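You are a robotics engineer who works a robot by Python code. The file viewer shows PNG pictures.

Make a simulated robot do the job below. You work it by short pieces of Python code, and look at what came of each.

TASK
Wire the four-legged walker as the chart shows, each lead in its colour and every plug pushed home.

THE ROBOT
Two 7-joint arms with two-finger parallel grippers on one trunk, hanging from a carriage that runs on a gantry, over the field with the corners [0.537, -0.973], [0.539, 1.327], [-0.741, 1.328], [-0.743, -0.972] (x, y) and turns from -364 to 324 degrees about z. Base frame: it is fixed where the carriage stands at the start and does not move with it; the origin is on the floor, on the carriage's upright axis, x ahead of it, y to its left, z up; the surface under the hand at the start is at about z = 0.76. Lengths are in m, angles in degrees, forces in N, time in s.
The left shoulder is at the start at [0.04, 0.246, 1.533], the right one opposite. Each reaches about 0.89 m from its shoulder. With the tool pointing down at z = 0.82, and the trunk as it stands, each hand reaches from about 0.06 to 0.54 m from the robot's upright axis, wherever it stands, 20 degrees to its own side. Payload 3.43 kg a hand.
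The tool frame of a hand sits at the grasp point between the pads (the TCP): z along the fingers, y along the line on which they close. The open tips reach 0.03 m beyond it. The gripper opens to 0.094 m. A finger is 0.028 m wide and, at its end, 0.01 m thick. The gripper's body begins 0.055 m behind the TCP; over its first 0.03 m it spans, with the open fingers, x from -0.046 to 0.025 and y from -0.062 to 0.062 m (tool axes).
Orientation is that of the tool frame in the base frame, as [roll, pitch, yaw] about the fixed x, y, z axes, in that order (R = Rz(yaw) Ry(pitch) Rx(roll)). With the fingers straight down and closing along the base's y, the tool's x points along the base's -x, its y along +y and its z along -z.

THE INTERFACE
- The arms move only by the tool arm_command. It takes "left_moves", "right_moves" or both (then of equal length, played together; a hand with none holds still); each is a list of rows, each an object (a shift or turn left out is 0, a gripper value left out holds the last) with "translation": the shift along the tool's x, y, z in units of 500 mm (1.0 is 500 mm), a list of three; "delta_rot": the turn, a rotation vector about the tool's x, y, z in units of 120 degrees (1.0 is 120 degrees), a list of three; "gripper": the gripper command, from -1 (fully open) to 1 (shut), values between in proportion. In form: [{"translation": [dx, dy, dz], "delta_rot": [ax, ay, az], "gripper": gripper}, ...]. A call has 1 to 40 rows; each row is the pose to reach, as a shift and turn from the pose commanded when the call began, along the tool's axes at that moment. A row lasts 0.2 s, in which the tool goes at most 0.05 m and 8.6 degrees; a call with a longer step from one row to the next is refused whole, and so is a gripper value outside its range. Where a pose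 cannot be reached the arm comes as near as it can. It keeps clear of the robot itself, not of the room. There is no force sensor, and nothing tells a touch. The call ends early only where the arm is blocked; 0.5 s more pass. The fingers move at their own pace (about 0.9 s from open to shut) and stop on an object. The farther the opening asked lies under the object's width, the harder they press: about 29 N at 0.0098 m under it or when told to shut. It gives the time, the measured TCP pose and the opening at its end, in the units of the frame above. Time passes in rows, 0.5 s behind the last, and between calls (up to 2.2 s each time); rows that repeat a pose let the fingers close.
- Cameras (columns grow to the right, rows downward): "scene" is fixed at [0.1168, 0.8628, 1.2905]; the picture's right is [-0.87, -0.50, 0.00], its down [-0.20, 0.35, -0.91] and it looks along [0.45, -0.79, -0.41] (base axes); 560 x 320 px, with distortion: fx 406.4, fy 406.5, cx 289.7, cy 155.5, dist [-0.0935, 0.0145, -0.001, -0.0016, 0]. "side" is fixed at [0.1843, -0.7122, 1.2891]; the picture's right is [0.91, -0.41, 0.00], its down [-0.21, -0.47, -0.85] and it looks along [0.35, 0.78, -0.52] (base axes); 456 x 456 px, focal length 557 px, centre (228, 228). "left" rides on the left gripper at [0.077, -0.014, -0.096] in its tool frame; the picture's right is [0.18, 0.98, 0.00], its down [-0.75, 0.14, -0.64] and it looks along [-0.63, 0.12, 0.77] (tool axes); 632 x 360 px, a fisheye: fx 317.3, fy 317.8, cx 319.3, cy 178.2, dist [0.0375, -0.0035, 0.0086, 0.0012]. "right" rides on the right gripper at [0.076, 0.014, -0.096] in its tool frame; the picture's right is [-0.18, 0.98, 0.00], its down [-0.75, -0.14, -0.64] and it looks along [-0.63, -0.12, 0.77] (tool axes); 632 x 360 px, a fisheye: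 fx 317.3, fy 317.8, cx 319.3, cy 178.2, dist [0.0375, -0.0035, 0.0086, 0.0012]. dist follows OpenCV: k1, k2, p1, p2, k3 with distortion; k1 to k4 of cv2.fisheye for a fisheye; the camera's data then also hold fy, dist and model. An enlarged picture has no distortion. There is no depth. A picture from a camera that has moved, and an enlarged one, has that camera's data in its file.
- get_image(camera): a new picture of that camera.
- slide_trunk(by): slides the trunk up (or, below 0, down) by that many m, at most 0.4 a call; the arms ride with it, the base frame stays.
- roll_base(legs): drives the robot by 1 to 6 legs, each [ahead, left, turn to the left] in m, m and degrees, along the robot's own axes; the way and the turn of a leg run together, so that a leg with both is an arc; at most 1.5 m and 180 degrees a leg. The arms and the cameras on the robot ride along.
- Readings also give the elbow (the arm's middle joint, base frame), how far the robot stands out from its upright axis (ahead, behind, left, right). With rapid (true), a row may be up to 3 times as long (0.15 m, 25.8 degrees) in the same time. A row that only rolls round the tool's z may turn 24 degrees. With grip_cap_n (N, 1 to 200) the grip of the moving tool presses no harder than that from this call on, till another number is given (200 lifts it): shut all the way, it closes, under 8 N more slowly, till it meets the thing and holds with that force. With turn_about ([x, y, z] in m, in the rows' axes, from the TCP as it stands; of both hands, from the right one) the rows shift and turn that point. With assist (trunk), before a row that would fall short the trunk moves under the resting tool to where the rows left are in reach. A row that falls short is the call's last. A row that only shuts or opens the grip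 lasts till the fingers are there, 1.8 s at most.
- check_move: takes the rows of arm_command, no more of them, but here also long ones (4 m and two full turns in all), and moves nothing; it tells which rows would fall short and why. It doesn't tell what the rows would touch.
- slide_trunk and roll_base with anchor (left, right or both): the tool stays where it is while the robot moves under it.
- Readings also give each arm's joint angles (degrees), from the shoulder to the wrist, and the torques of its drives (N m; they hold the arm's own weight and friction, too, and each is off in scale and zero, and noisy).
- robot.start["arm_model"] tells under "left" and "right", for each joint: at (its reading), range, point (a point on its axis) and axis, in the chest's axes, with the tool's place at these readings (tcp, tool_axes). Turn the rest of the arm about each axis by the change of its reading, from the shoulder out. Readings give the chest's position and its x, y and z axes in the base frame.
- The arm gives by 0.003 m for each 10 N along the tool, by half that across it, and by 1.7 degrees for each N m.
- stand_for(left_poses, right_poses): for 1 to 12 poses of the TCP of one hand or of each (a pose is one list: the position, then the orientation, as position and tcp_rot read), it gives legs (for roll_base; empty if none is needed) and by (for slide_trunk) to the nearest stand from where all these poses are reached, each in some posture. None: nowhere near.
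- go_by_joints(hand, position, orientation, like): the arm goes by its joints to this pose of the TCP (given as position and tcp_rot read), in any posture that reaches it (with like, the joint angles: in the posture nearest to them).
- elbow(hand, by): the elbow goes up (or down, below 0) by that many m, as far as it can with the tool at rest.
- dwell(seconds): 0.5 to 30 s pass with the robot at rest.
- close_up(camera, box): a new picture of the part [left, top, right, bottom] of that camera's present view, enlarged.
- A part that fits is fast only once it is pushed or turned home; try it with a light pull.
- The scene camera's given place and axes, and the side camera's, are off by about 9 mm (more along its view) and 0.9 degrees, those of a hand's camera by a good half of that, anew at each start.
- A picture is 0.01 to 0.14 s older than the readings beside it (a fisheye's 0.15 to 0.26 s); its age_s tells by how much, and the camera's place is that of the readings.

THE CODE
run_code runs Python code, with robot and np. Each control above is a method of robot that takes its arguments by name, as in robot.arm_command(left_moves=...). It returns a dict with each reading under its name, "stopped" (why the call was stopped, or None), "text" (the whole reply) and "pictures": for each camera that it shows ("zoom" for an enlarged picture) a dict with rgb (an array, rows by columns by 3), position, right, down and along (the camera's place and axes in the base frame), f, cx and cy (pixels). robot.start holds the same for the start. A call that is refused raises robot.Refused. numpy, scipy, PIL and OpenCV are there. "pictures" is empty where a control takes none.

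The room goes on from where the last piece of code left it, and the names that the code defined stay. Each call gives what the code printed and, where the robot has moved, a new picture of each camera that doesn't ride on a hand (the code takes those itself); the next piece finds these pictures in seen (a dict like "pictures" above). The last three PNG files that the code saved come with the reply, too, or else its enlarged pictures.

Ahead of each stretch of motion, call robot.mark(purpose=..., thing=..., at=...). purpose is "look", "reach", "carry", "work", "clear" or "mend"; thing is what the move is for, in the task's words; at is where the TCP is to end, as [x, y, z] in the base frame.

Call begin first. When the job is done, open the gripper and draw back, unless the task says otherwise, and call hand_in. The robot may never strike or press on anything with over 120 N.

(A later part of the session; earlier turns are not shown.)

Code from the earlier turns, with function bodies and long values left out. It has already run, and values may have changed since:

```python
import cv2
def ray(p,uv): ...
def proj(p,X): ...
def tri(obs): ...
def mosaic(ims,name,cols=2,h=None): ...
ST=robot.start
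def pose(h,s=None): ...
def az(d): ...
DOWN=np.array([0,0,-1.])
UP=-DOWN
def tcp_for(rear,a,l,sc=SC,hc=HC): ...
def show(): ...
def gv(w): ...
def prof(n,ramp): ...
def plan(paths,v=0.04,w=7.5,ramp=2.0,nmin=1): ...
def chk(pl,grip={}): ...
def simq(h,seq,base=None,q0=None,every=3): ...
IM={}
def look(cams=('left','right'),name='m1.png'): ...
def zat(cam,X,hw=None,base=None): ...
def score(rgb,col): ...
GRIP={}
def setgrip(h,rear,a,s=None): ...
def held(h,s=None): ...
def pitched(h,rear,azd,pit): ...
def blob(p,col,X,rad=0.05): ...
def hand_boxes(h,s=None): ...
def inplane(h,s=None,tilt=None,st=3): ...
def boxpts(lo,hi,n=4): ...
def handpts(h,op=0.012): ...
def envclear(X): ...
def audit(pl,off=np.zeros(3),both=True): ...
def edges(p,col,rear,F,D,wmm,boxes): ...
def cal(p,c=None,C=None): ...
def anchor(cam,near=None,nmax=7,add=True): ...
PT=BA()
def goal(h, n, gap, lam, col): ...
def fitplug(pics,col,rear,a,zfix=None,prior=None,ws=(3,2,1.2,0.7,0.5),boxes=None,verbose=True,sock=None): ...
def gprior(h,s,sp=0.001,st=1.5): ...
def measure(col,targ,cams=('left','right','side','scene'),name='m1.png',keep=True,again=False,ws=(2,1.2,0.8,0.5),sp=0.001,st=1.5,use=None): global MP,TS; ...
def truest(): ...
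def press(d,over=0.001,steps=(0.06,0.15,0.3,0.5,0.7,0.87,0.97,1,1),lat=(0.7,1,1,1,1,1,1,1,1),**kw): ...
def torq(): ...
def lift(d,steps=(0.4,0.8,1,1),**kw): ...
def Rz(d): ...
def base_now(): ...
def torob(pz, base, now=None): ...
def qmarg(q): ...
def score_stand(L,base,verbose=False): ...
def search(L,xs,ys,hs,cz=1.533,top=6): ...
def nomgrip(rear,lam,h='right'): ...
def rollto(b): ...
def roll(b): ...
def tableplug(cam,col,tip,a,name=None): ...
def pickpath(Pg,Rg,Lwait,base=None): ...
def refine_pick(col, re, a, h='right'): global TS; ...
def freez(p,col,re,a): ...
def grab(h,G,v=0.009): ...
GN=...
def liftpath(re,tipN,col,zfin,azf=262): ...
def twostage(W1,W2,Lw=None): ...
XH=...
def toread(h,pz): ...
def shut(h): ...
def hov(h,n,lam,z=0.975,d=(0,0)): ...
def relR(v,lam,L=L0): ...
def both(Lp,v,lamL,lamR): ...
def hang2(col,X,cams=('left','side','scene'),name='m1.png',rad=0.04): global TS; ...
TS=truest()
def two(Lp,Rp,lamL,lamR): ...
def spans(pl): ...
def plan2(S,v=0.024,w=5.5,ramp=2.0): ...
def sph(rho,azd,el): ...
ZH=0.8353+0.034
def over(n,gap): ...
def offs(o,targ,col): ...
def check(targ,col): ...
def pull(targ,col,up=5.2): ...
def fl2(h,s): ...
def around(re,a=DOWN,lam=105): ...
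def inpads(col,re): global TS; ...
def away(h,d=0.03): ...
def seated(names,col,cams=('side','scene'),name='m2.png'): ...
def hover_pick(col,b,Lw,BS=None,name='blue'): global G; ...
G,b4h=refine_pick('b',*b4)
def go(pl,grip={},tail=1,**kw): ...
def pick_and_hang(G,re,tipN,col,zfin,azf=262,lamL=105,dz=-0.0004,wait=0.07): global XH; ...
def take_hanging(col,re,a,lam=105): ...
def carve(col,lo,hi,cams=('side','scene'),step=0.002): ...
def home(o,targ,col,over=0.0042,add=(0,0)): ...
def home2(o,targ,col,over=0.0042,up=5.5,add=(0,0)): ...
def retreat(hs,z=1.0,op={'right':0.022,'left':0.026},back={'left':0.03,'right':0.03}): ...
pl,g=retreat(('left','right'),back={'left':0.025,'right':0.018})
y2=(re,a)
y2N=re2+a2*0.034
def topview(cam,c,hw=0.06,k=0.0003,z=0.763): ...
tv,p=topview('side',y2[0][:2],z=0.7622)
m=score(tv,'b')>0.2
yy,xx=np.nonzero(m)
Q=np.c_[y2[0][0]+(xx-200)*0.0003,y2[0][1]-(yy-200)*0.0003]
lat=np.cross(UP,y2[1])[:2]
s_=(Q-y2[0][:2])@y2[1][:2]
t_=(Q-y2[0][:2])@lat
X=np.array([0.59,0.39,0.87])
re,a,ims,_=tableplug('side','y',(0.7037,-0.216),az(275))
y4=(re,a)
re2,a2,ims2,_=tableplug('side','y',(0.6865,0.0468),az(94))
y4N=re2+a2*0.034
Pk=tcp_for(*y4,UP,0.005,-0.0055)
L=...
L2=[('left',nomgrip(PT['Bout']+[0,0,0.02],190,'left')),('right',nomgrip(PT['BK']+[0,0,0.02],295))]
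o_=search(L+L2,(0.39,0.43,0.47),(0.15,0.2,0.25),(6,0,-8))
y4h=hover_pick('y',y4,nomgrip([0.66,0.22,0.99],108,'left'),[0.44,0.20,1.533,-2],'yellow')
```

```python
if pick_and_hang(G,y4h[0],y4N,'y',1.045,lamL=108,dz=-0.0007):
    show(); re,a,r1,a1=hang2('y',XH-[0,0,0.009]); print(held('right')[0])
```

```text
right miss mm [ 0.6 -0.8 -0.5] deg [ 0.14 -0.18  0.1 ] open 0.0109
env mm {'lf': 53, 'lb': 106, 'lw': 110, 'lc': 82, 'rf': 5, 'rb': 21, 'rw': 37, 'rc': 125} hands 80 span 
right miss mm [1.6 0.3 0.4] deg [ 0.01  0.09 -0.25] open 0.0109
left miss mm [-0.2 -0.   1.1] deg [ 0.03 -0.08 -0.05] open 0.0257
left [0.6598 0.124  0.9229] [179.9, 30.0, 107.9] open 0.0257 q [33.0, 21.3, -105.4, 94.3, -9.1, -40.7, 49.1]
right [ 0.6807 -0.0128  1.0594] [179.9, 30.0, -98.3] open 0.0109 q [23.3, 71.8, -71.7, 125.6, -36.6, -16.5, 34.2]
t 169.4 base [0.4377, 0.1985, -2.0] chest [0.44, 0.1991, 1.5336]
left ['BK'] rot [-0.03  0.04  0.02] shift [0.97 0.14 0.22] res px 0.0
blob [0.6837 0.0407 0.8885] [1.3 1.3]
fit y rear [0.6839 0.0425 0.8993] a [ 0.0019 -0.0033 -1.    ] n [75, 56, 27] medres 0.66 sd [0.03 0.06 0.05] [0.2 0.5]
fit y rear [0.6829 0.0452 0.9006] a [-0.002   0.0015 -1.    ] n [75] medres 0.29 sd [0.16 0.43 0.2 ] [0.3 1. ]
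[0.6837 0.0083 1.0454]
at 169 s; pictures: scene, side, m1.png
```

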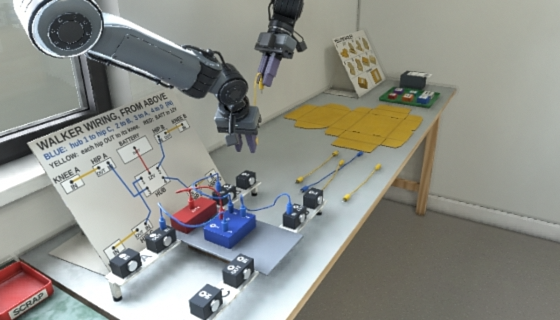

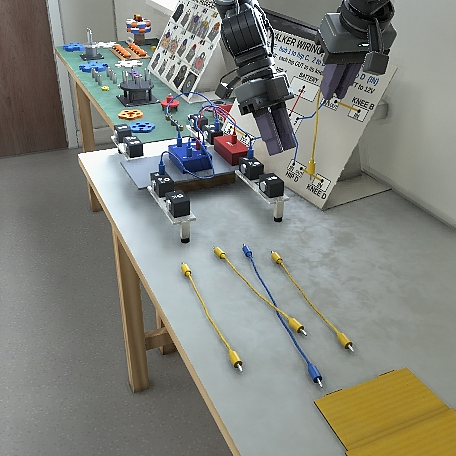

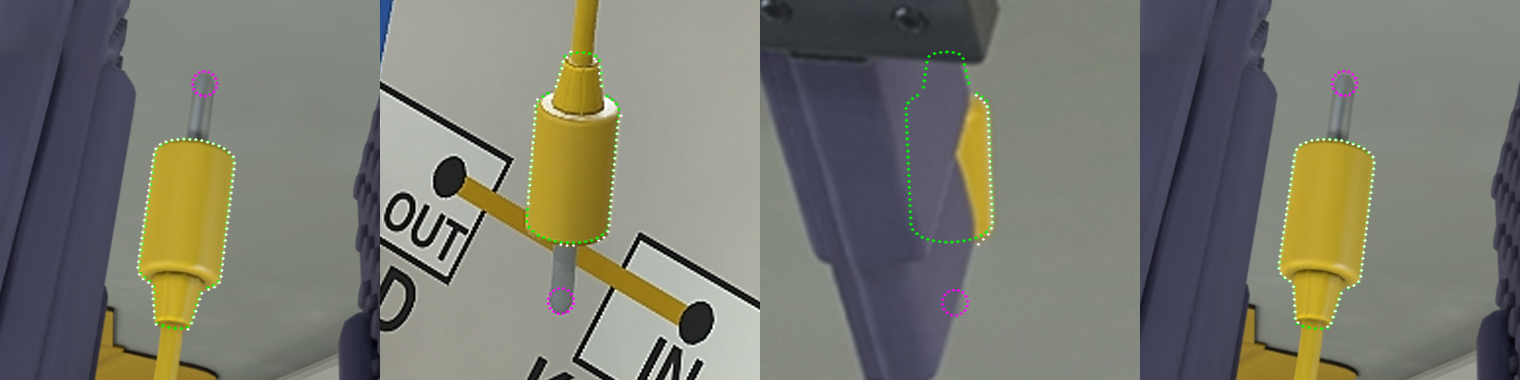

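```python
def take_hanging(col,re,a,lam=105):
    robot.mark(purpose='reach',thing={'b':'blue','y':'yellow'}[col]+' lead',at=nomgrip(re,lam,'left')[0].tolist())
    G=toread('left',tcp_for(re,a,az(lam),0.0045,-0.009))
    if not go(plan({'left':[(G[0]+az(lam)*0.035,G[1]),G]},v=0.025,ramp=2.5)): return False
    re,a=inpads(col,re); g,ga=GRIP['left']
    s_=np.array([0.0137,0,0.0297])-g; fc=s_@ga; hc=(g-[-0.0137,0,0.0297])@np.array([ga[2],0,-ga[0]]); print('front corner',round(fc*1000,1),'depth',round(hc*1000,1))
    if 0.015<fc<0.0196 and 0.0055<hc<0.0125 and abs(g[1])<0.005:
        shut('left'); GRIP['left']=(g*[1,0,1],ga*[1,0,1]/np.linalg.norm(ga*[1,0,1])); return 0.009<ST['left_opening']<0.0125
    return False
ok=take_hanging('y',re*0.7+r1*0.3,a,108); print(ok)
if ok:
    Ls=[[0.68,0.09,0.91],[0.672,0.15,0.925],[0.665,0.195,0.935]]
    S=[two(l,np.array(l)+sph(*s_),a1,a2) for l,s_,a1,a2 in zip(Ls,[(0.142,265,58),(0.136,270,32),(0.125,275,8)],(113,133,165),(265,272,285))]
    S+=[two(over('Bout',0.04)+[0,-0.003,0],over('BK',0.04)+[0.005,-0.018,0],188,294),two(over('Bout',0.005),over('BK',0.005),190,296)]
    pl=plan2(S,v=0.028,w=6.5,ramp=2.5); audit(pl); spans(pl)
    robot.mark(purpose='carry',thing='yellow lead, hip B OUT to knee B',at=S[-1][0][0].tolist())
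    T={'left':'Bout','right':'BK'}
    if go(pl):
        torq(); o=measure('y',T,sp=0.0015,st=2,ws=(3,2,1.2,0.8,0.5),name='m3.png')
        mosaic([IM['left'],IM['right']],'m2.png')
```

```text
left miss mm [ 1.1 -0.6 -0.3] deg [0.26 0.09 0.13] open 0.0257
fit y rear [0.6834 0.0407 0.899 ] a [-0.0014  0.0156 -0.9999] n [75, 37, 26] medres 0.5 sd [0.03 0.07 0.06] [0.2 0.6]
left grip [-7.87 -0.71 22.12] tilt 30.8 0.2
front corner 17.6 depth 8.9
left miss mm [-0.2  0.3 -0.1] deg [-0.45 -0.24  0.15] open 0.0116
True
env mm {'lf': 5, 'lb': 67, 'lw': 92, 'lc': 72, 'rf': 20, 'rb': 82, 'rw': 109, 'rc': 125} hands 21 span (74, 150)
[[-0.002, -0.039, 0.145], [-0.007, -0.074, 0.121], [-0.002, -0.105, 0.089], [0.001, -0.119, 0.064], [0.007, -0.127, 0.042], [0.011, -0.126, 0.022], [0.01, -0.114, 0.009], [0.006, -0.093, 0.002], [0.001, -0.076, -0.0]]
left miss mm [ 0.6 -0.4  1.4] deg [ 0.2   0.34 -0.05] open 0.0116
right miss mm [-0.3  0.8 -0.5] deg [-0.42  0.18 -0.  ] open 0.0109
left [3.99, -4.81, 3.41, 6.18, 0.66, 0.34, -0.03]
right [11.37, 2.05, 5.32, 5.91, -0.04, 0.48, -0.03]
left ['Bout', 'BK', 'Aout', 'AK'] rot [-0.    0.01  0.06] shift [-0.31  0.32 -0.07] res px 0.1
right ['BK', 'DK', 'Dout'] rot [-0.04  0.03  0.04] shift [-0.59 -0.51  0.47] res px 0.1
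fit y rear [0.6612 0.205  0.8741] a [-0.0175  0.0052 -0.9998] n [28, 0, 8, 8] medres 0.76 sd [0.21 0.07 0.11] [1.5 0.4]
left grip [-8.44 -0.13 23.36] tilt 31.3 0.4
   Bout tip off mm [ 0.1  -0.31  4.84] front gap 18.83 tilt [-1.   0.3]
fit y rear [0.6597 0.1315 0.8728] a [ 0.0096 -0.0288 -0.9995] n [48, 29, 9, 32] medres 0.62 sd [0.04 0.03 0.04] [0.4 0.3]
right grip [-10.67  -0.06  23.26] tilt 31.5 -0.0
   BK tip off mm [-0.36 -0.98  3.55] front gap 17.55 tilt [ 0.6 -1.7]
at 177 s; pictures: scene, side, m1.png, m3.png, m2.png
```

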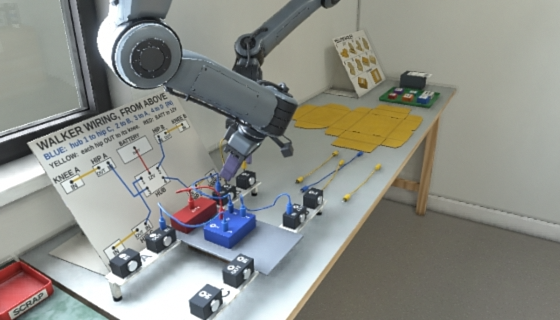

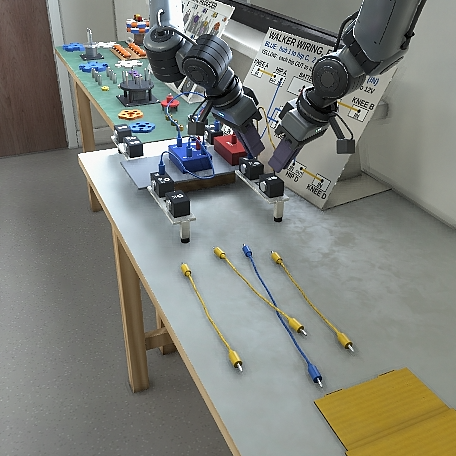

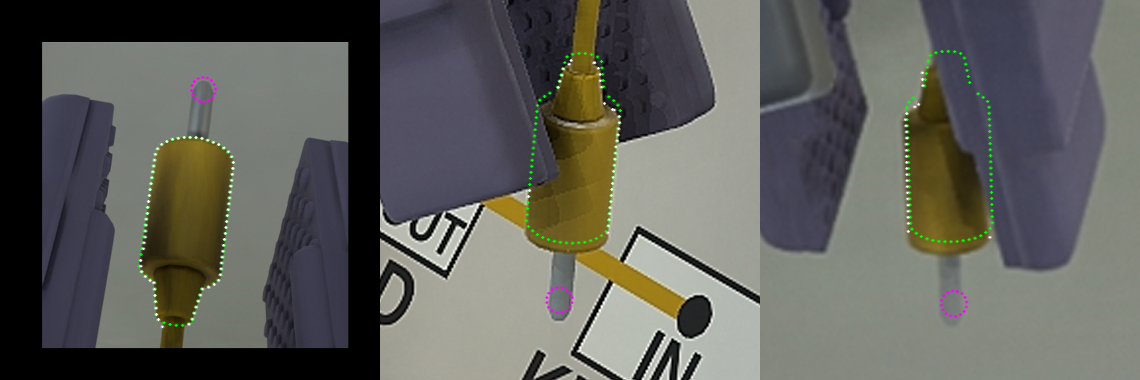

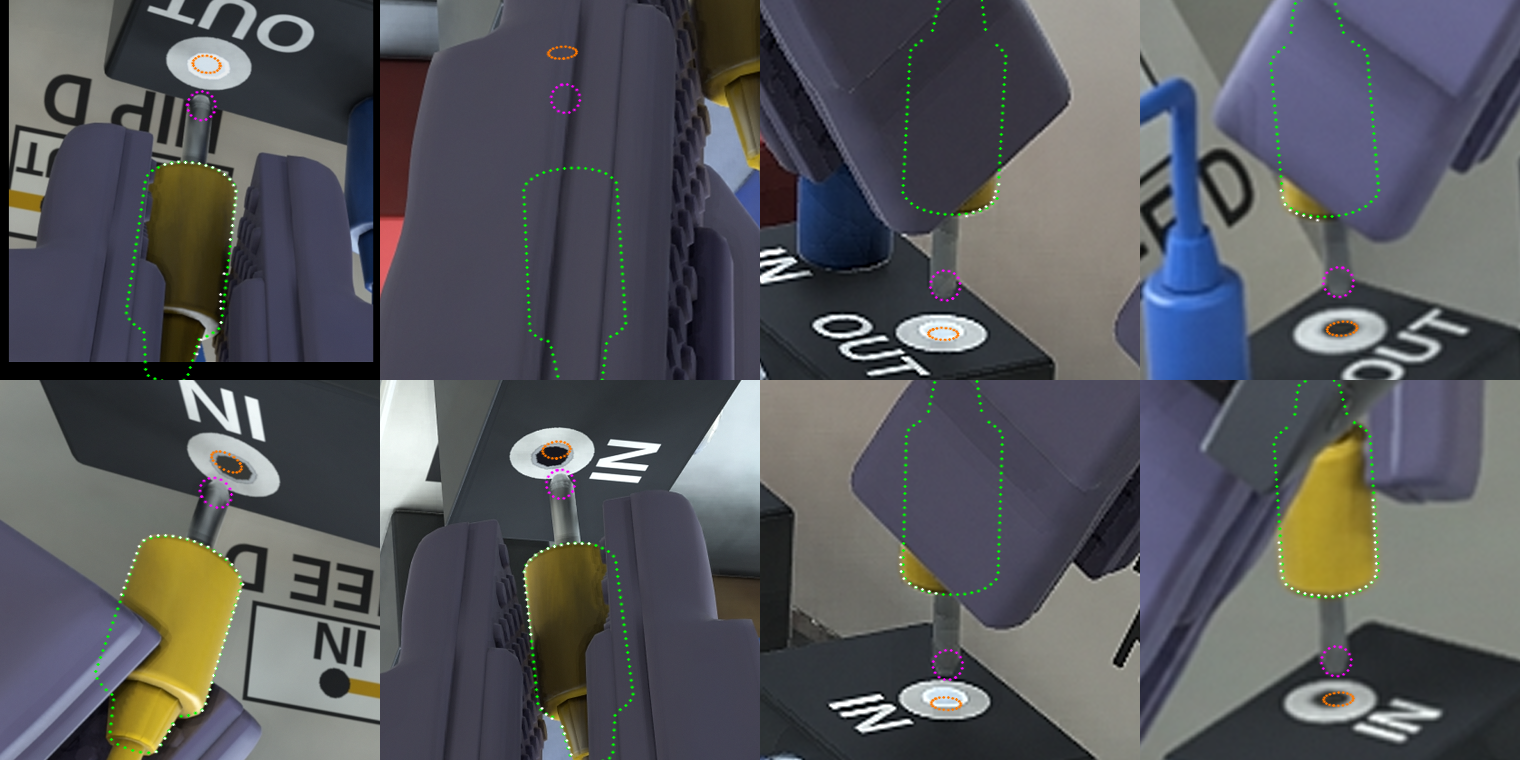

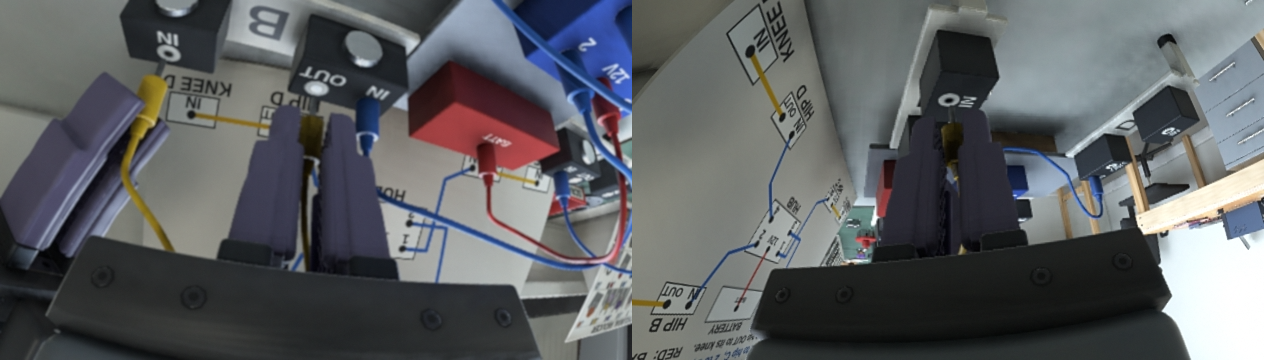

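```python
o3=home2(o,T,'y')
X=np.array([0.66,0.17,0.91])
mosaic([zat('scene',X,55),zat('side',X,45)],'m2.png')
```

```text
{'left': array([ 0.17, -0.33, 18.83]), 'right': array([-0.4 , -0.86, 17.55])}
left miss mm [-0.9  0.7  3.2] deg [-0.02 -0.41  0.25] open 0.0116
right miss mm [0.2 0.8 2.9] deg [0.49 0.14 0.15] open 0.0109
left [2.43, -5.21, 0.99, 3.94, -0.73, 0.58, -0.03]
right [10.27, 1.76, 4.02, 2.59, 0.75, -0.49, 0.0]
left ['Aout', 'AK'] rot [ 0.05 -0.03  0.  ] shift [-0.67  0.78 -0.52] res px 0.3
right no rings
fit y rear [0.6612 0.2058 0.8551] a [-0.0335  0.0072 -0.9994] n [29, 0, 5, 8] medres 0.89 sd [0.24 0.08 0.14] [1.5 0.4]
   Bout tip off mm [ -0.47   0.49 -14.22] front gap -0.23 tilt [-1.9  0.4]
fit y rear [0.6613 0.1331 0.8548] a [ 0.0077 -0.0381 -0.9992] n [52, 11, 7, 16] medres 1.0 sd [0.08 0.04 0.06] [0.5 0.4]
   BK tip off mm [  1.13   0.37 -14.38] front gap -0.39 tilt [ 0.4 -2.2]
left in hand [-8.35 -0.27 22.81] gap by hand -0.66
right in hand [-12.97  -0.29  22.84] gap by hand -1.92
left miss mm [ 0.6 -1.3 -5.3] deg [-0.19  0.58 -0.25] open 0.0116
right miss mm [-0.4  0.3 -5.2] deg [-0.46 -0.42 -0.2 ] open 0.0109
left [5.16, -6.67, 2.52, 7.02, 1.11, 0.43, -0.09]
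right [10.25, -0.47, 4.99, 6.81, -0.26, 1.14, -0.06]
left ['Aout', 'AK'] rot [ 0.04 -0.   -0.  ] shift [-0.77  0.91 -0.34] res px 0.2
right ['DK'] rot [-0.07  0.03  0.06] shift [-0.2   0.27  1.13] res px 0.1
fit y rear [0.6612 0.2055 0.8552] a [-0.0295  0.0089 -0.9995] n [32, 0, 4, 7] medres 0.68 sd [0.2  0.07 0.12] [1.5 0.4]
   Bout tip off mm [ -0.31   0.24 -14.08] front gap -0.09 tilt [-1.7  0.5]
fit y rear [0.6608 0.1329 0.8548] a [ 0.0055 -0.0347 -0.9994] n [58, 28, 8, 22] medres 0.89 sd [0.04 0.03 0.04] [0.4 0.3]
   BK tip off mm [  0.59   0.23 -14.48] front gap -0.49 tilt [ 0.3 -2. ]
left in hand [-8.21 -0.29 22.76] gap by hand -0.49
right in hand [-11.32  -0.25  24.31] gap by hand 0.1
at 180 s; pictures: scene, side, m1.png, m2.png
```

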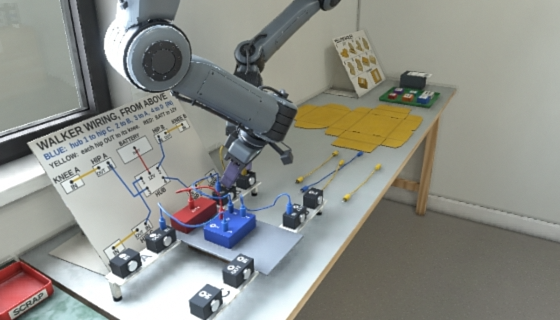

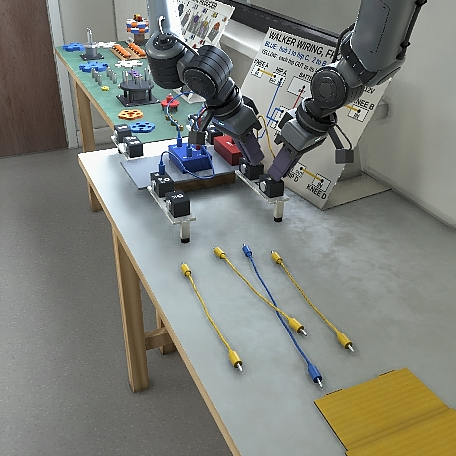

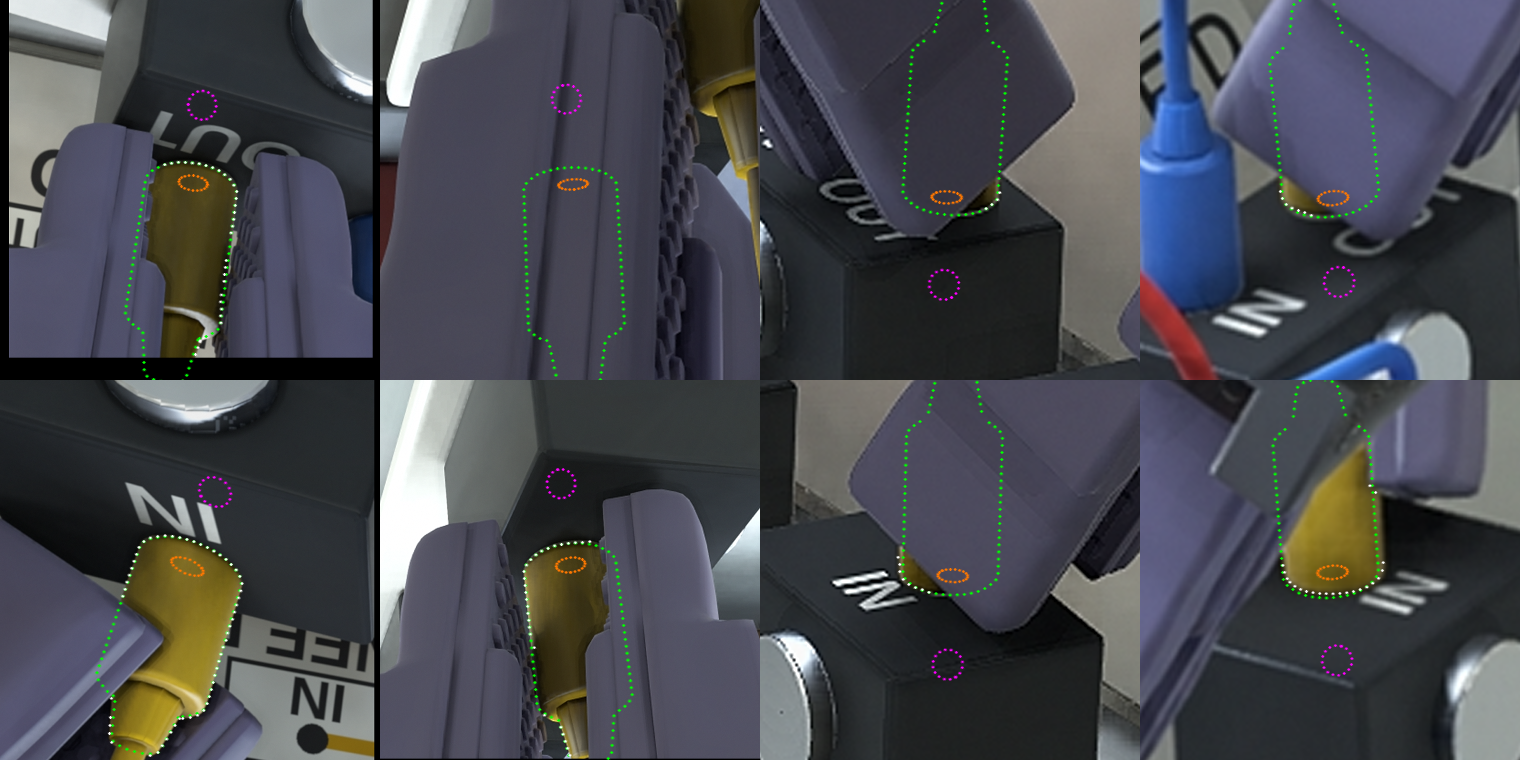

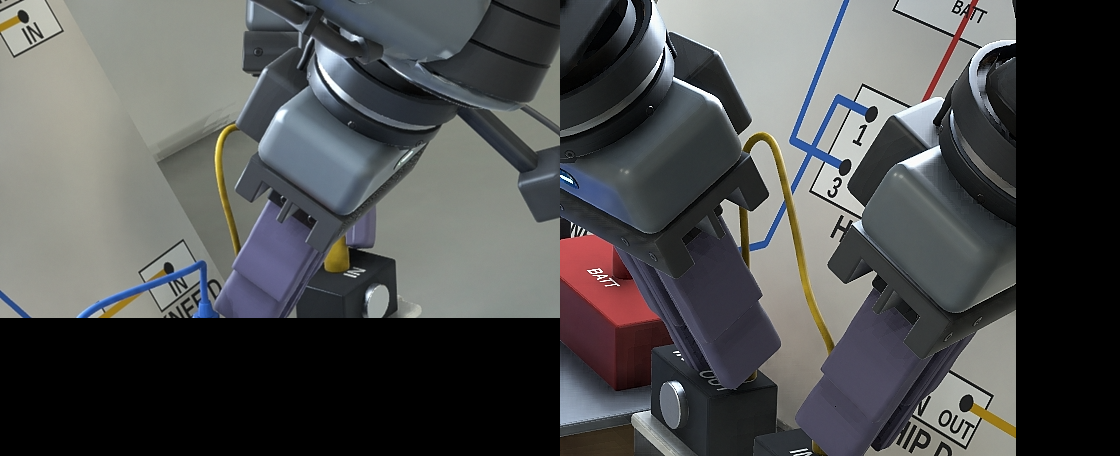

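```python
pl,g=retreat(('left','right'),back={'left':0.032,'right':0.03},op={'left':0.022,'right':0.026})
g['left'][:4]=[gv(0.0165)]*4
robot.mark(purpose='clear',thing='yellow lead',at=pl['right'][-1][0].tolist())
ok=go(pl,g,tail=0); show()
look(('side','scene'),None); seated(['Bout','BK','Bin'],'yyb')
re,a,ims,_=tableplug('side','y',y2N[:2],az(96.4)); y2n=(re,a); y2F=y2[0]+y2[1]*0.034
Pg,Rg=tcp_for(*y2n,UP,0.005,-0.0055)
L=[('left',(Pg,Rg)),('left',(Pg+[0,0,0.04],Rg)),('left',nomgrip([0.527,-0.172,1.03],98)),('right',nomgrip([0.53,-0.205,0.884],255,'left'))]
o_=search(L,(0.22,0.26,0.30,0.34),(-0.30,-0.35,-0.4),(0,8,16))
score_stand(L,[o_[0][1],o_[0][2],1.533,o_[0][3]],True)
```

```text
left miss mm [-1.5  0.5  0.7] deg [-0.15 -0.13 -0.1 ] open 0.0221
right miss mm [-0.2 -1.7  1.8] deg [ 0.36  0.17 -0.  ] open 0.0263
left [0.5846 0.1923 1.0007] [-179.9, 30.4, -170.1] open 0.0221 q [44.1, -3.8, -146.5, 104.5, 64.6, -107.6, 93.9]
right [0.693  0.0648 1.0018] [179.9, 30.0, -64.1] open 0.0263 q [34.9, 47.8, -78.7, 106.3, -56.9, -12.5, 13.2]
t 182.7 base [0.4377, 0.1985, -2.0] chest [0.4402, 0.2005, 1.5332]
fit y rear [0.504  0.0197 0.7663] a [-0.1104  0.9939  0.0001] n [52] medres 0.26 sd [0.07 0.14 0.02] [0.5 0.1]
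[(22, 0.34, -0.4, 16), (19, 0.34, -0.4, 8), (19, 0.3, -0.4, 8), (19, 0.26, -0.35, 0), (18, 0.3, -0.35, 8), (17, 0.34, -0.35, 16)]
   left [ 19.  12. -91.  35. -16. -80.  -5.] 25
   left [ 20.  22. -86.  53. -28. -90.   3.] 22
   left [ 16.  63. -59. 120. -51. -15.  23.] 24
   right [  1.  10. -71.  82.   3. -44.  11.] 23
at 183 s; pictures: scene, side, m2.png
```

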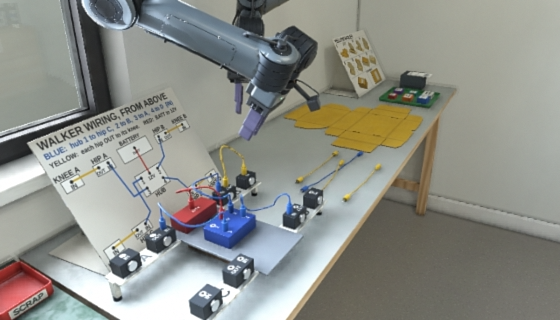

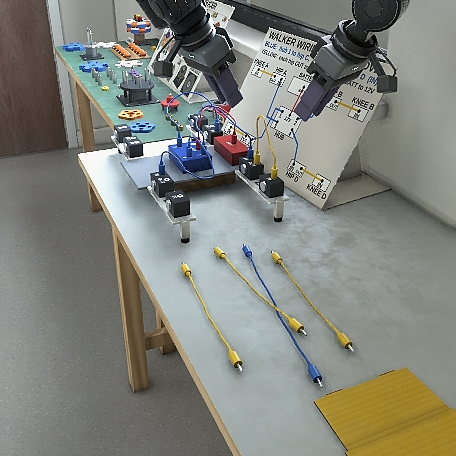

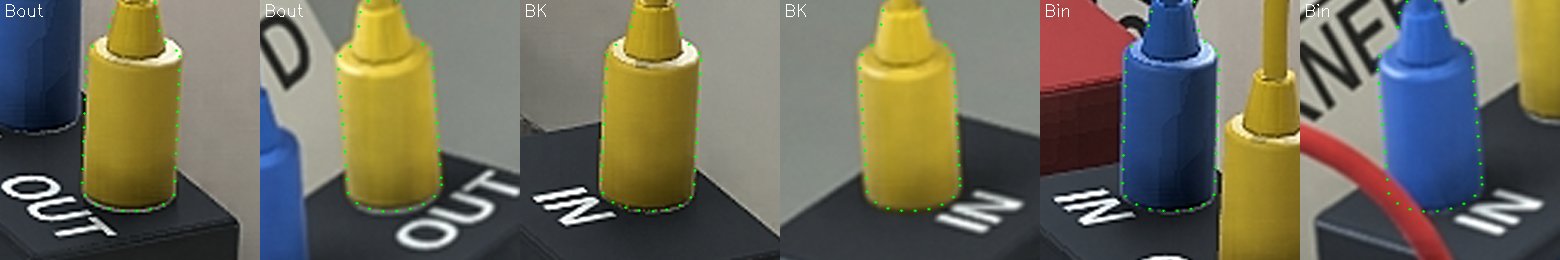

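```python
BS=[0.30,-0.38,1.533,8]
def mpath(base=None):
    f=(lambda z:z) if base is None else (lambda z:torob(z,base))
    W=[f(nomgrip([0.53,-0.25,0.95],150,'left')),f(pitched('left',[0.52,-0.10,0.91],108,62)),f((Pg+[0,0,0.06],Rg)),f((Pg+[0,0,0.02],Rg))]
    return {'left':W,'right':[f(nomgrip([0.55,-0.44,0.97],262,'left'))]}
GRIP['left']=GN['right']
pl=plan(mpath(BS),ramp=3); r=chk(pl); simq('left',pl['left'],every=3); print(pose('left')[0],pl['left'][3][0])
```

```text
27 rows: every row is in reach
0 [  39.    9. -130.  109.   22. -102.  117.] 13 0.0
3 [  48.   17. -130.  114.   -9.  -87.  132.] 17 0.0
6 [  57.   25. -147.  114.   32.  -64.   85.] 0 0.0033
9 [  29.   54. -101.  114.    2.  -40.   49.] 30 0.0
12 [ 29.  59. -90. 110. -26. -32.  43.] 34 0.0
15 [ 34.  54. -89. 104. -49. -40.  44.] 35 0.0
18 [  42.   41. -100.   94.  -70.  -50.   61.] 14 0.0
21 [  51.   19. -127.   75.  -82.  -41.   84.] 2 0.0
24 [  29.    6. -106.   28.  -74.  -63.   55.] 10 0.0
26 [ 22.  13. -85.  36. -43. -82.  19.] 33 0.0
[0.5846 0.1923 1.0007] [0.6271 0.2267 0.9866]
at 183 s; pictures: scene, side
```

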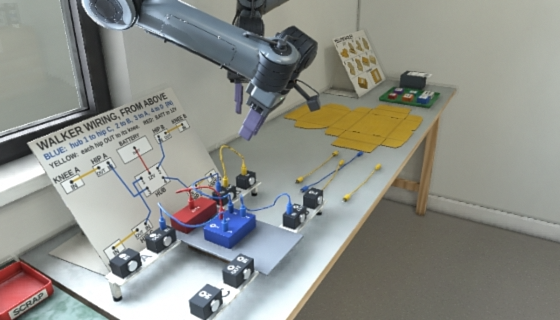

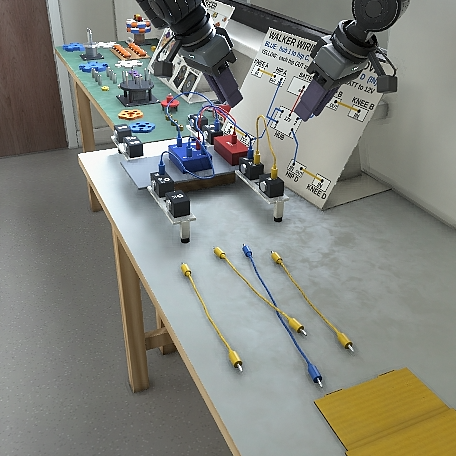

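```python
robot.mark(purpose='reach',thing='yellow lead',at=Pg.tolist())
roll(BS)
pl=plan(mpath(),ramp=3); audit(pl,both=False)
if go(pl):
    G,y2h=refine_pick('y',*y2n,h='left'); print('vs side camera',((y2h[0]-y2n[0])*1000).round(1)); show(); print(TS['left_position'])
```

```text
rolled [ 0.301 -0.375  1.534  8.21 ]
env mm {'lf': 19, 'lb': 34, 'lw': 50, 'lc': 138, 'rf': 190, 'rb': 238, 'rw': 199, 'rc': 233} hands 90 span 
left miss mm [-1.5 -0.5  0. ] deg [-0.11  0.04 -0.25] open 0.0221
right miss mm [0.5 1.1 1.7] deg [-0.19  0.11  0.35] open 0.0263
fit y rear [0.5015 0.0199 0.7659] a [-0.1144  0.9934  0.0001] n [75] medres 0.7 sd [0.02 0.05 0.02] [0.2 0.1]
dz -0.44 move [  2.2   0.6 -19.6]
vs side camera [-2.5  0.1 -0.4]
left [0.5041 0.0055 0.8075] [-179.9, -59.9, 96.0] open 0.0221 q [25.0, -4.1, -110.6, 7.2, -58.1, -54.9, 39.4]
right [ 0.5482 -0.4554  0.9855] [179.9, 29.8, -97.7] open 0.0263 q [14.9, 54.0, -75.2, 116.0, -23.7, -31.5, 32.0]
t 192.6 base [0.3021, -0.3753, 8.2] chest [0.3006, -0.375, 1.534]
[0.5009 0.0056 0.8066]
at 193 s; pictures: scene, side, m1.png
```

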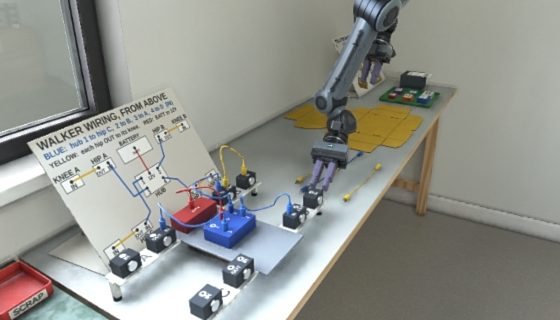

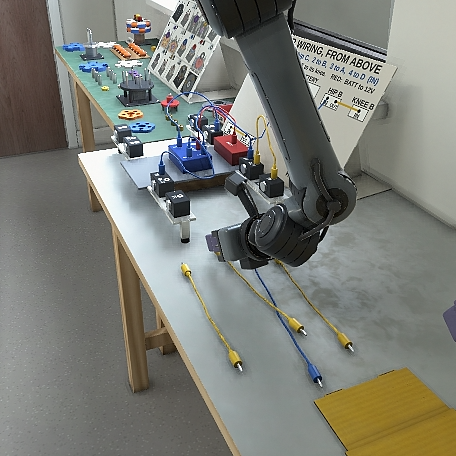

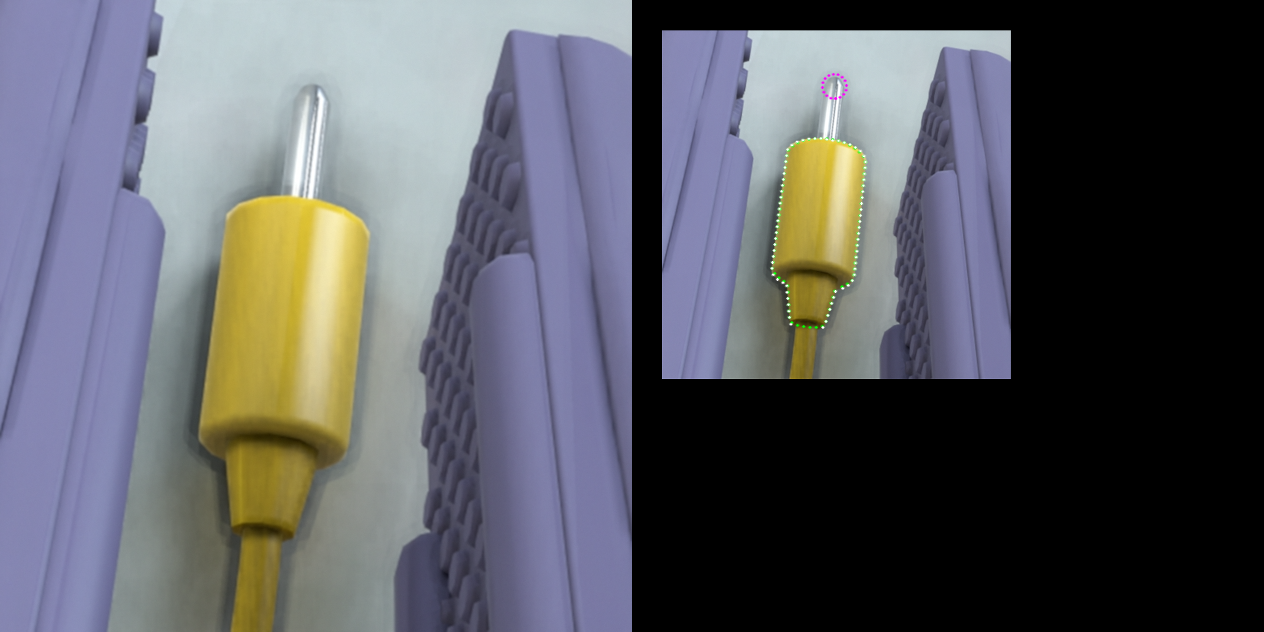

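```python
def liftpath(re,tipN,col,zfin,azf=262,h='right'):
    Lc={'b':0.28,'y':0.2}[col]; k=Lc/0.28
    a=held(h)[1]; az0=np.degrees(np.arctan2(a[1],a[0]))%360
    u=(tipN-re)*[1,1,0]; u/=np.linalg.norm(u); end=tipN-u*0.008+az(azf)*0.034; z0=0.7665
    def at(f,z): return np.r_[(re+(end-re)*f)[:2],z0+z]
    W=[(at(0.035,0.03),az0,4),(at(0.30,0.118*k+0.0),az0+(azf-az0)*0.3,45),(at(0.75,0.19*k-0.005),az0+(azf-az0)*0.8,82),(at(0.99,Lc-0.062),azf,90)]
    return [pitched(h,*w) for w in W],[pitched(h,np.r_[end[:2],zfin],azf,90)],end-az(azf)*0.034
def twostage(W1,W2,Lw,h='right',h2='left'):
    p1=plan({h:W1,h2:[Lw]},v=0.026,w=6.5,ramp=2.0)
    P,R=W1[-1]; d=W2[-1][0]-P; n=int(np.ceil(np.linalg.norm(d)/0.016))+1; u=prof(n,1.5); u/=u[-1]
    p1[h]+=[(P+d*f,R) for f in u]; p1[h2]+=[p1[h2][-1]]*n
    return p1
def pick_and_hang(G,re,tipN,col,zfin,azf=262,lamL=105,dz=-0.0005,wait=0.07,h='right'):
    global XH
    h2='left' if h=='right' else 'right'
    ok=grab(h,(G[0]+[0,0,dz],G[1]))
    if not(ok and 0.009<ST[h+'_opening']<0.0125): print('no grip'); return False
    GRIP[h]=GN['right']
    W1,W2,XH=liftpath(re,tipN,col,zfin,azf,h); XH=np.r_[XH[:2],zfin-{'b':0.227,'y':0.146}[col]]
    Lw2=nomgrip(XH+[0,0,0.015]+az(lamL)*wait,lamL,'left')
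    pl=twostage(W1,W2,Lw2,h,h2); audit(pl,both=False)
    robot.mark(purpose='carry',thing={'b':'blue','y':'yellow'}[col]+' lead',at=W2[-1][0].tolist())
    return go(pl,tail=0)
if pick_and_hang(G,y2h[0],y2F,'y',1.04,azf=98,lamL=258,h='left'):
    show(); re,a,r1,a1=hang2('y',XH-[0,0,0.009],cams=('right','scene','side')); print(held('left')[0])
```

```text
left miss mm [-0.1  0.4  0.5] deg [0.43 0.   0.51] open 0.0111
env mm {'lf': 6, 'lb': 21, 'lw': 37, 'lc': 125, 'rf': 129, 'rb': 197, 'rw': 213, 'rc': 181} hands 82 span 
left miss mm [-0.1  0.6 -1.7] deg [-0.09 -0.1   0.05] open 0.011
right miss mm [ 1.1  1.5 -0.9] deg [ 0.18 -0.13 -0.15] open 0.0263
left [ 0.5223 -0.1501  1.0523] [179.9, 30.1, 98.0] open 0.011 q [42.3, 68.9, -92.2, 123.4, -34.7, -14.1, 33.1]
right [ 0.5132 -0.2887  0.9219] [-179.9, 30.2, -102.1] open 0.0263 q [12.7, 25.0, -80.8, 95.2, -11.3, -42.1, 25.8]
t 200.5 base [0.3021, -0.3753, 8.2] chest [0.3014, -0.375, 1.5346]
right no rings
fit y rear [ 0.5232 -0.2     0.8905] a [ 0.0757 -0.0124 -0.9971] n [17, 2, 4] medres 0.28 sd [0.29 0.99 0.44] [0.7 1.6]
fit y rear [ 0.5224 -0.2035  0.8907] a [ 0.0684 -0.0244 -0.9974] n [33] medres 0.49 sd [0.35 1.28 0.56] [0.5 1.1]
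[ 0.5253 -0.1712  1.0383]
at 201 s; pictures: scene, side, m1.png
```

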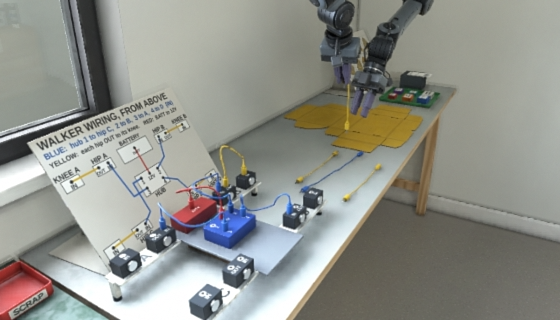

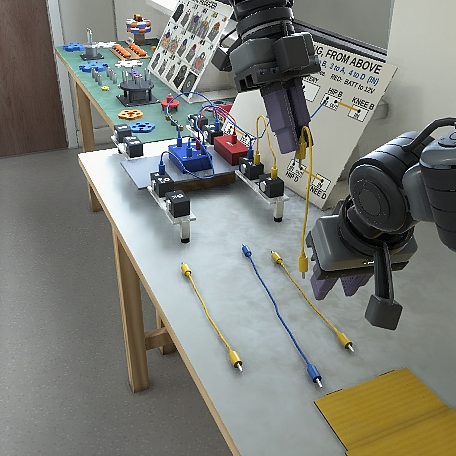

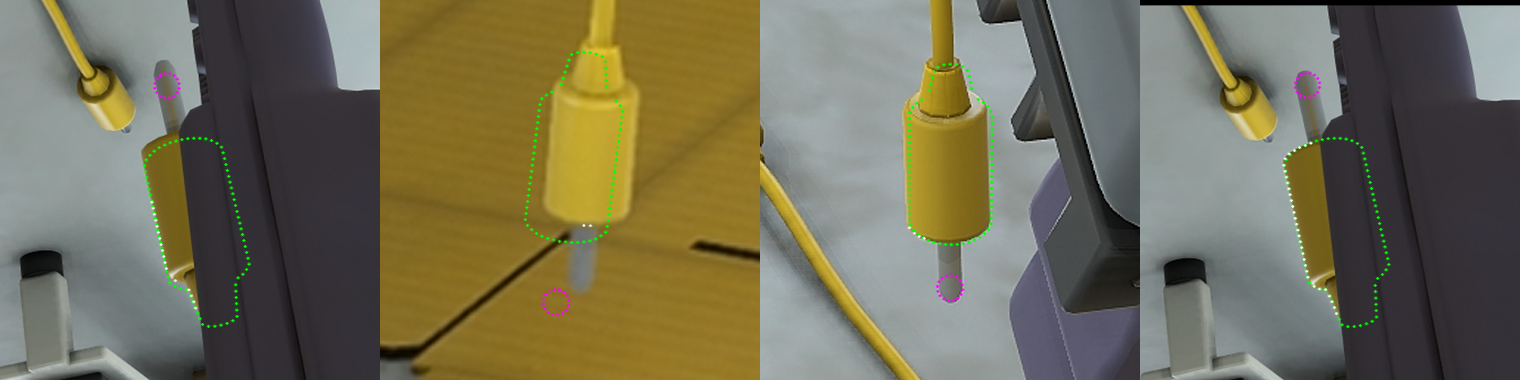

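```python
look(('right','scene','side'),None); TS=truest()
ps=[zat(c,re-[0,0,0.01]) for c in('right','side','scene')]
bx=[b for b in hand_boxes('right',TS)[:-1]]
def crop2px(p,re_,a_,xy):
    q=cal(p); c=proj(q,re_+a_*0.014); k=190/(0.028*q['f']/((re_-q['position'])@q['along'])); return (np.array(xy)-190)/k+c
tipc,res=tri([(cal(p),crop2px(p,re,a,xy)) for p,xy in zip(ps,[(164,72),(189,288),(202,280)])]); print(tipc,res)
r2,a2,ims,_=fitplug(ps[:2],'y',tipc+[0,0,0.032],DOWN,ws=(3,2,1.2,0.8),boxes=bx,prior=lambda re,a:a[:2]/0.04)
_,_,ims3,_=fitplug(ps[2:],'y',r2,a2,ws=(0.5,),boxes=bx,prior=lambda re,a:np.r_[(re-r2)/1e-6,(a-a2)/1e-4],verbose=False)
mosaic(ims+ims3,'m1.png',cols=3)
```

```text
[ 0.5237 -0.2049  0.8604] [0.0017 0.0016 0.0005]
fit y rear [ 0.5238 -0.1972  0.8895] a [ 0.0617 -0.0987 -0.9932] n [25, 70] medres 0.52 sd [0.07 0.15 0.14] [0.5 1. ]
at 201 s; pictures: m1.png
```

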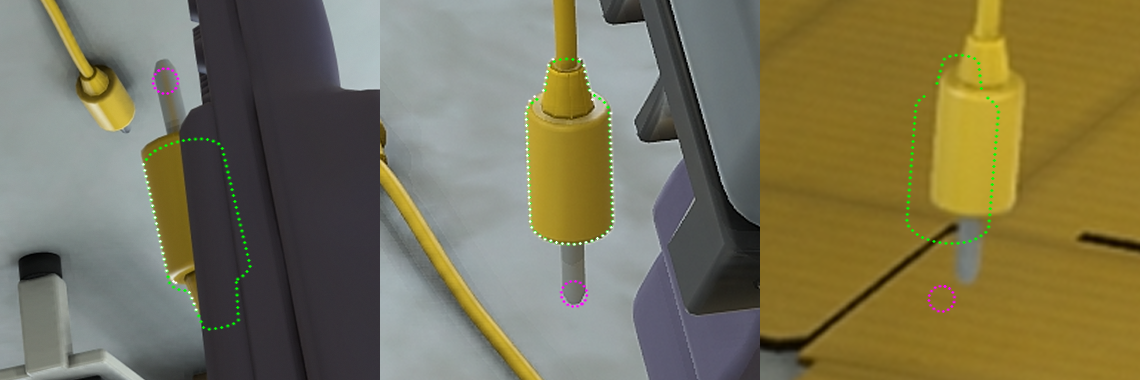

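```python
def inpads(col,re,h='left',a0=DOWN):
    global TS
    look((h,'side','scene'),None); TS=truest(); bx=hand_boxes('left',TS)[:-1]+hand_boxes('right',TS)[:-1]
    ps=[p for p in (zat(c,re-[0,0,0.012]) for c in(h,'side','scene')) if p is not None]
    u=blob(ps[0],col,re-[0,0,0.01],0.02)
    if u is not None:
        o_,d_=ray(cal(ps[0]),u); X=o_+d_*((re-[0,0,0.009]-o_)@d_)
        if np.linalg.norm(X-re)<0.025: re=X+[0,0,0.009]
    r2,a2,ims,_=fitplug(ps,col,re,a0,ws=(4,3,2,1.2,0.8),boxes=bx,prior=lambda re,a:(a-a0)[:2]/0.04)
    mosaic(ims,'m1.png',cols=3); setgrip(h,r2,a2,TS); return r2,a2
def take_hanging(col,re,a,lam=105,h='left'):
    robot.mark(purpose='reach',thing={'b':'blue','y':'yellow'}[col]+' lead',at=nomgrip(re,lam,'left')[0].tolist())
    G=toread(h,tcp_for(re,a,az(lam),0.0048,-0.009))
    if not go(plan({h:[(G[0]+az(lam)*0.035,G[1]),G]},v=0.025,ramp=2.5)): return False
    re,a=inpads(col,re,h,np.array(a)); g,ga=GRIP[h]
    s_=np.array([0.0137,0,0.0297])-g; fc=s_@ga; hc=(g-[-0.0137,0,0.0297])@np.array([ga[2],0,-ga[0]]); print('front corner',round(fc*1000,1),'depth',round(hc*1000,1))
    if 0.015<fc<0.0196 and 0.0055<hc<0.0125 and abs(g[1])<0.005:
        shut(h); GRIP[h]=(g*[1,0,1],ga*[1,0,1]/np.linalg.norm(ga*[1,0,1])); return 0.009<ST[h+'_opening']<0.0125
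    return False
TS=dict(ST)
a=np.array([0.04,-0.03,-1]); a/=np.linalg.norm(a)
ok=take_hanging('y',np.array([0.5225,-0.2035,0.892]),a,258,'right'); print(ok); show()
```

```text
right miss mm [ 0.8 -0.8 -0.5] deg [-0.07 -0.02 -0.14] open 0.0263
fit y rear [ 0.5209 -0.2027  0.8907] a [ 0.068  -0.0749 -0.9949] n [73, 13, 8] medres 0.56 sd [0.08 0.22 0.13] [0.6 1.3]
right grip [-10.69   1.9   20.24] tilt 32.1 -2.2
front corner 21.0 depth 7.6
False
left [ 0.5221 -0.1502  1.0518] [179.9, 30.1, 98.0] open 0.011 q [42.3, 68.8, -92.2, 123.4, -34.7, -14.0, 33.1]
right [ 0.5191 -0.2212  0.9058] [-177.0, 28.7, -100.7] open 0.0263 q [14.8, 12.7, -83.1, 83.1, -8.1, -44.6, 23.7]
t 202.5 base [0.3021, -0.3753, 8.2] chest [0.3014, -0.375, 1.5341]
at 203 s; pictures: scene, side, m1.png
```

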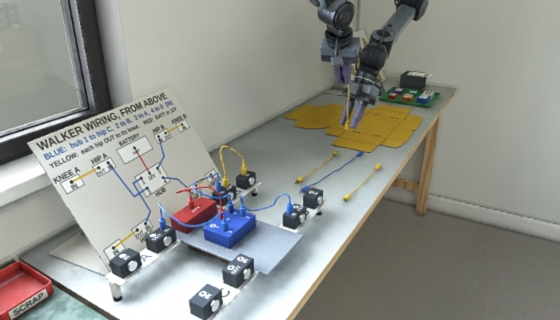

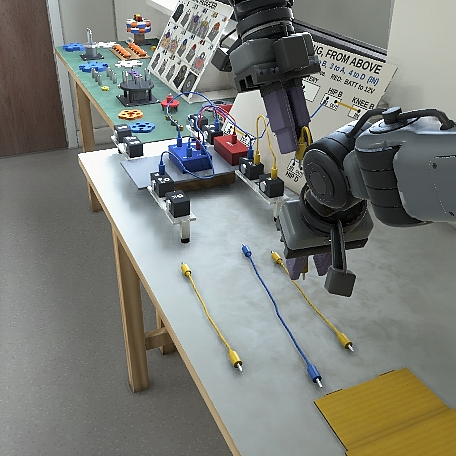

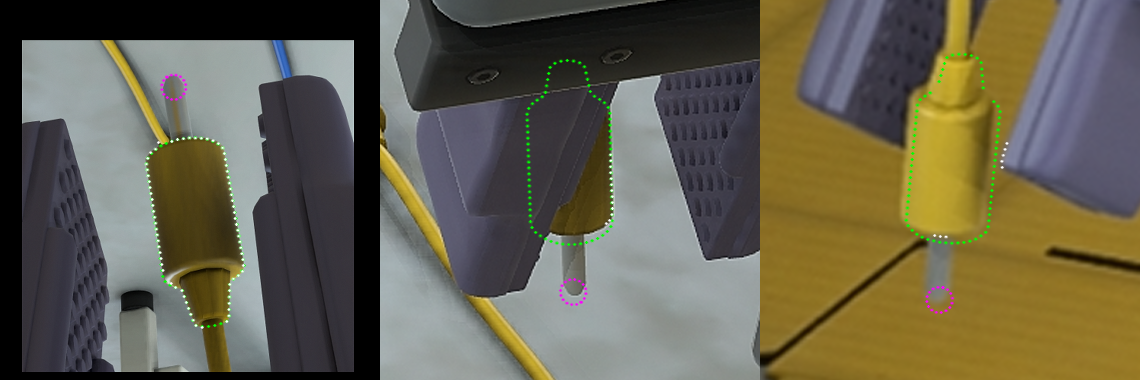

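```python
P,R=pose('right')
G=(P+UP*0.0024-az(258)*0.0015+R[:,1]*0.0015,R)
pl={'right':[(P+(G[0]-P)*f,R) for f in(0.6,1,1)]}
ok=go(pl,{'right':[None,None,1.0]},tail=0)
d=R.T@(G[0]-P); GRIP['right']=((GRIP['right'][0]-d)*[1,0,1],np.array([0.52,0,0.854])); print(GRIP['right'])
BP=[0.25,0.17,1.533,4]
L2=[('left',nomgrip(PT['Dout']+[0,0,0.02],190,'left')),('right',nomgrip(PT['DK']+[0,0,0.02],295)),('left',nomgrip(PT['Dout']+[0,0,0.11],165,'left'))]
o_=search(L2,(0.12,0.17,0.22),(0.1,0.15,0.2),(0,8,16))
score_stand(L2,[o_[0][1],o_[0][2],1.533,o_[0][3]],True)
```

```text
right miss mm [-0.9 -0.7  0.6] deg [0. 0. 0.] open 0.0113
(array([-0.0082,  0.    ,  0.0216]), array([0.52 , 0.   , 0.854]))
[(31, 0.22, 0.1, 8), (30, 0.22, 0.1, 0), (29, 0.22, 0.1, 16), (29, 0.17, 0.1, 8), (27, 0.12, 0.1, 8), (26, 0.17, 0.1, 16)]
   left [-10.  18. -67.  86.  45. -45.  32.] 31
   right [ 14.  23. -61.  76. -48. -25.  -6.] 36
   left [ -8.  35. -68. 110.  29. -52.  23.] 34
at 204 s; pictures: scene, side
```

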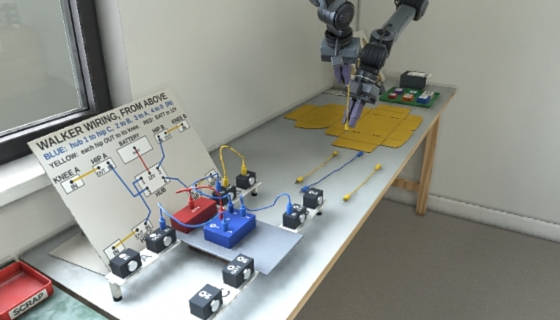

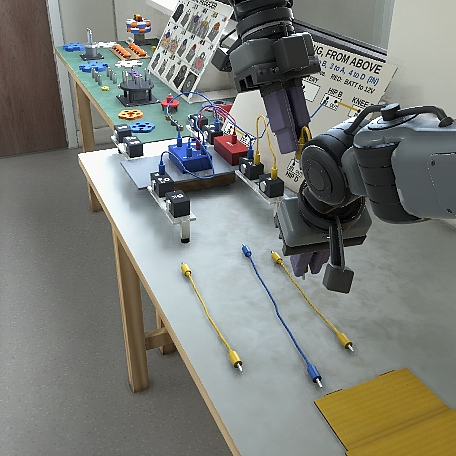

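```python
import inspect
show()
print(base_now())
for h in ('left','right'):
    print(h, held(h), GRIP[h])
```

```text
left [ 0.5221 -0.1502  1.0518] [179.9, 30.1, 98.0] open 0.011 q [42.3, 68.8, -92.2, 123.4, -34.7, -14.0, 33.1]
right [ 0.517  -0.2201  0.9087] [-177.0, 28.7, -100.7] open 0.0113 q [14.7, 12.5, -83.0, 83.5, -8.2, -45.2, 23.7]
t 203.8 base [0.3021, -0.3753, 8.2] chest [0.3014, -0.375, 1.5341]
[ 0.3014 -0.375   1.5341  8.216 ]
left (array([ 0.5251, -0.1713,  1.0378]), array([ 0.0017, -0.0015, -1.    ])) (array([-0.0114,  0.    ,  0.0228]), array([0.5  , 0.   , 0.866]))
right (array([ 0.5214, -0.203 ,  0.8937]), array([ 0.0353, -0.0541, -0.9978])) (array([-0.0082,  0.    ,  0.0216]), array([0.52 , 0.   , 0.854]))
at 204 s; pictures: none, as the robot has not moved
```

```python
print({k:v.round(4).tolist() for k,v in PT.items()}, ZH)
look(('side','scene','left','right'),'a.png')
```

```text
{'12V': [0.5805, 0.3216, 0.8353], 'AK': [0.6608, 0.5116, 0.8352], 'Ain': [0.6607, 0.4096, 0.8353], 'Aout': [0.6607, 0.4377, 0.8352], 'BATT': [0.6636, 0.3216, 0.8353], 'BK': [0.6604, 0.1315, 0.8353], 'Bin': [0.6605, 0.2335, 0.8353], 'Bout': [0.6605, 0.2055, 0.8353], 'CK': [0.4706, 0.5117, 0.8353], 'Cin': [0.4706, 0.4097, 0.8353], 'Cout': [0.4706, 0.4376, 0.8353], 'DK': [0.4704, 0.1316, 0.8353], 'Din': [0.4705, 0.2337, 0.8353], 'Dout': [0.4704, 0.2056, 0.8353], 'H1': [0.5806, 0.3516, 0.8353], 'H2': [0.5805, 0.2916, 0.8353], 'H3': [0.5485, 0.3516, 0.8353], 'H4': [0.5485, 0.2916, 0.8353], 'b1N': [0.3969, 0.0082, 0.7665], 'b2N': [0.5524, 0.0366, 0.7666], 'b3F': [0.6278, -0.3248, 0.7665], 'b3N': [0.6189, 0.0193, 0.7662], 'b4F': [0.6549, -0.2662, 0.7664], 'b4N': [0.6482, 0.078, 0.7662], 'rN': [0.4672, 0.0116, 0.767], 'y1N': [0.4335, 0.0262, 0.7664], 'y3F': [0.5722, -0.2668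, 0.7664], 'y3N': [0.5873, -0.0037, 0.7666], 'y4F': [0.7035, -0.2164, 0.7661], 'y4N': [0.6862, 0.0466, 0.7663]} 0.8693000000000001
at 204 s; pictures: a.png
```

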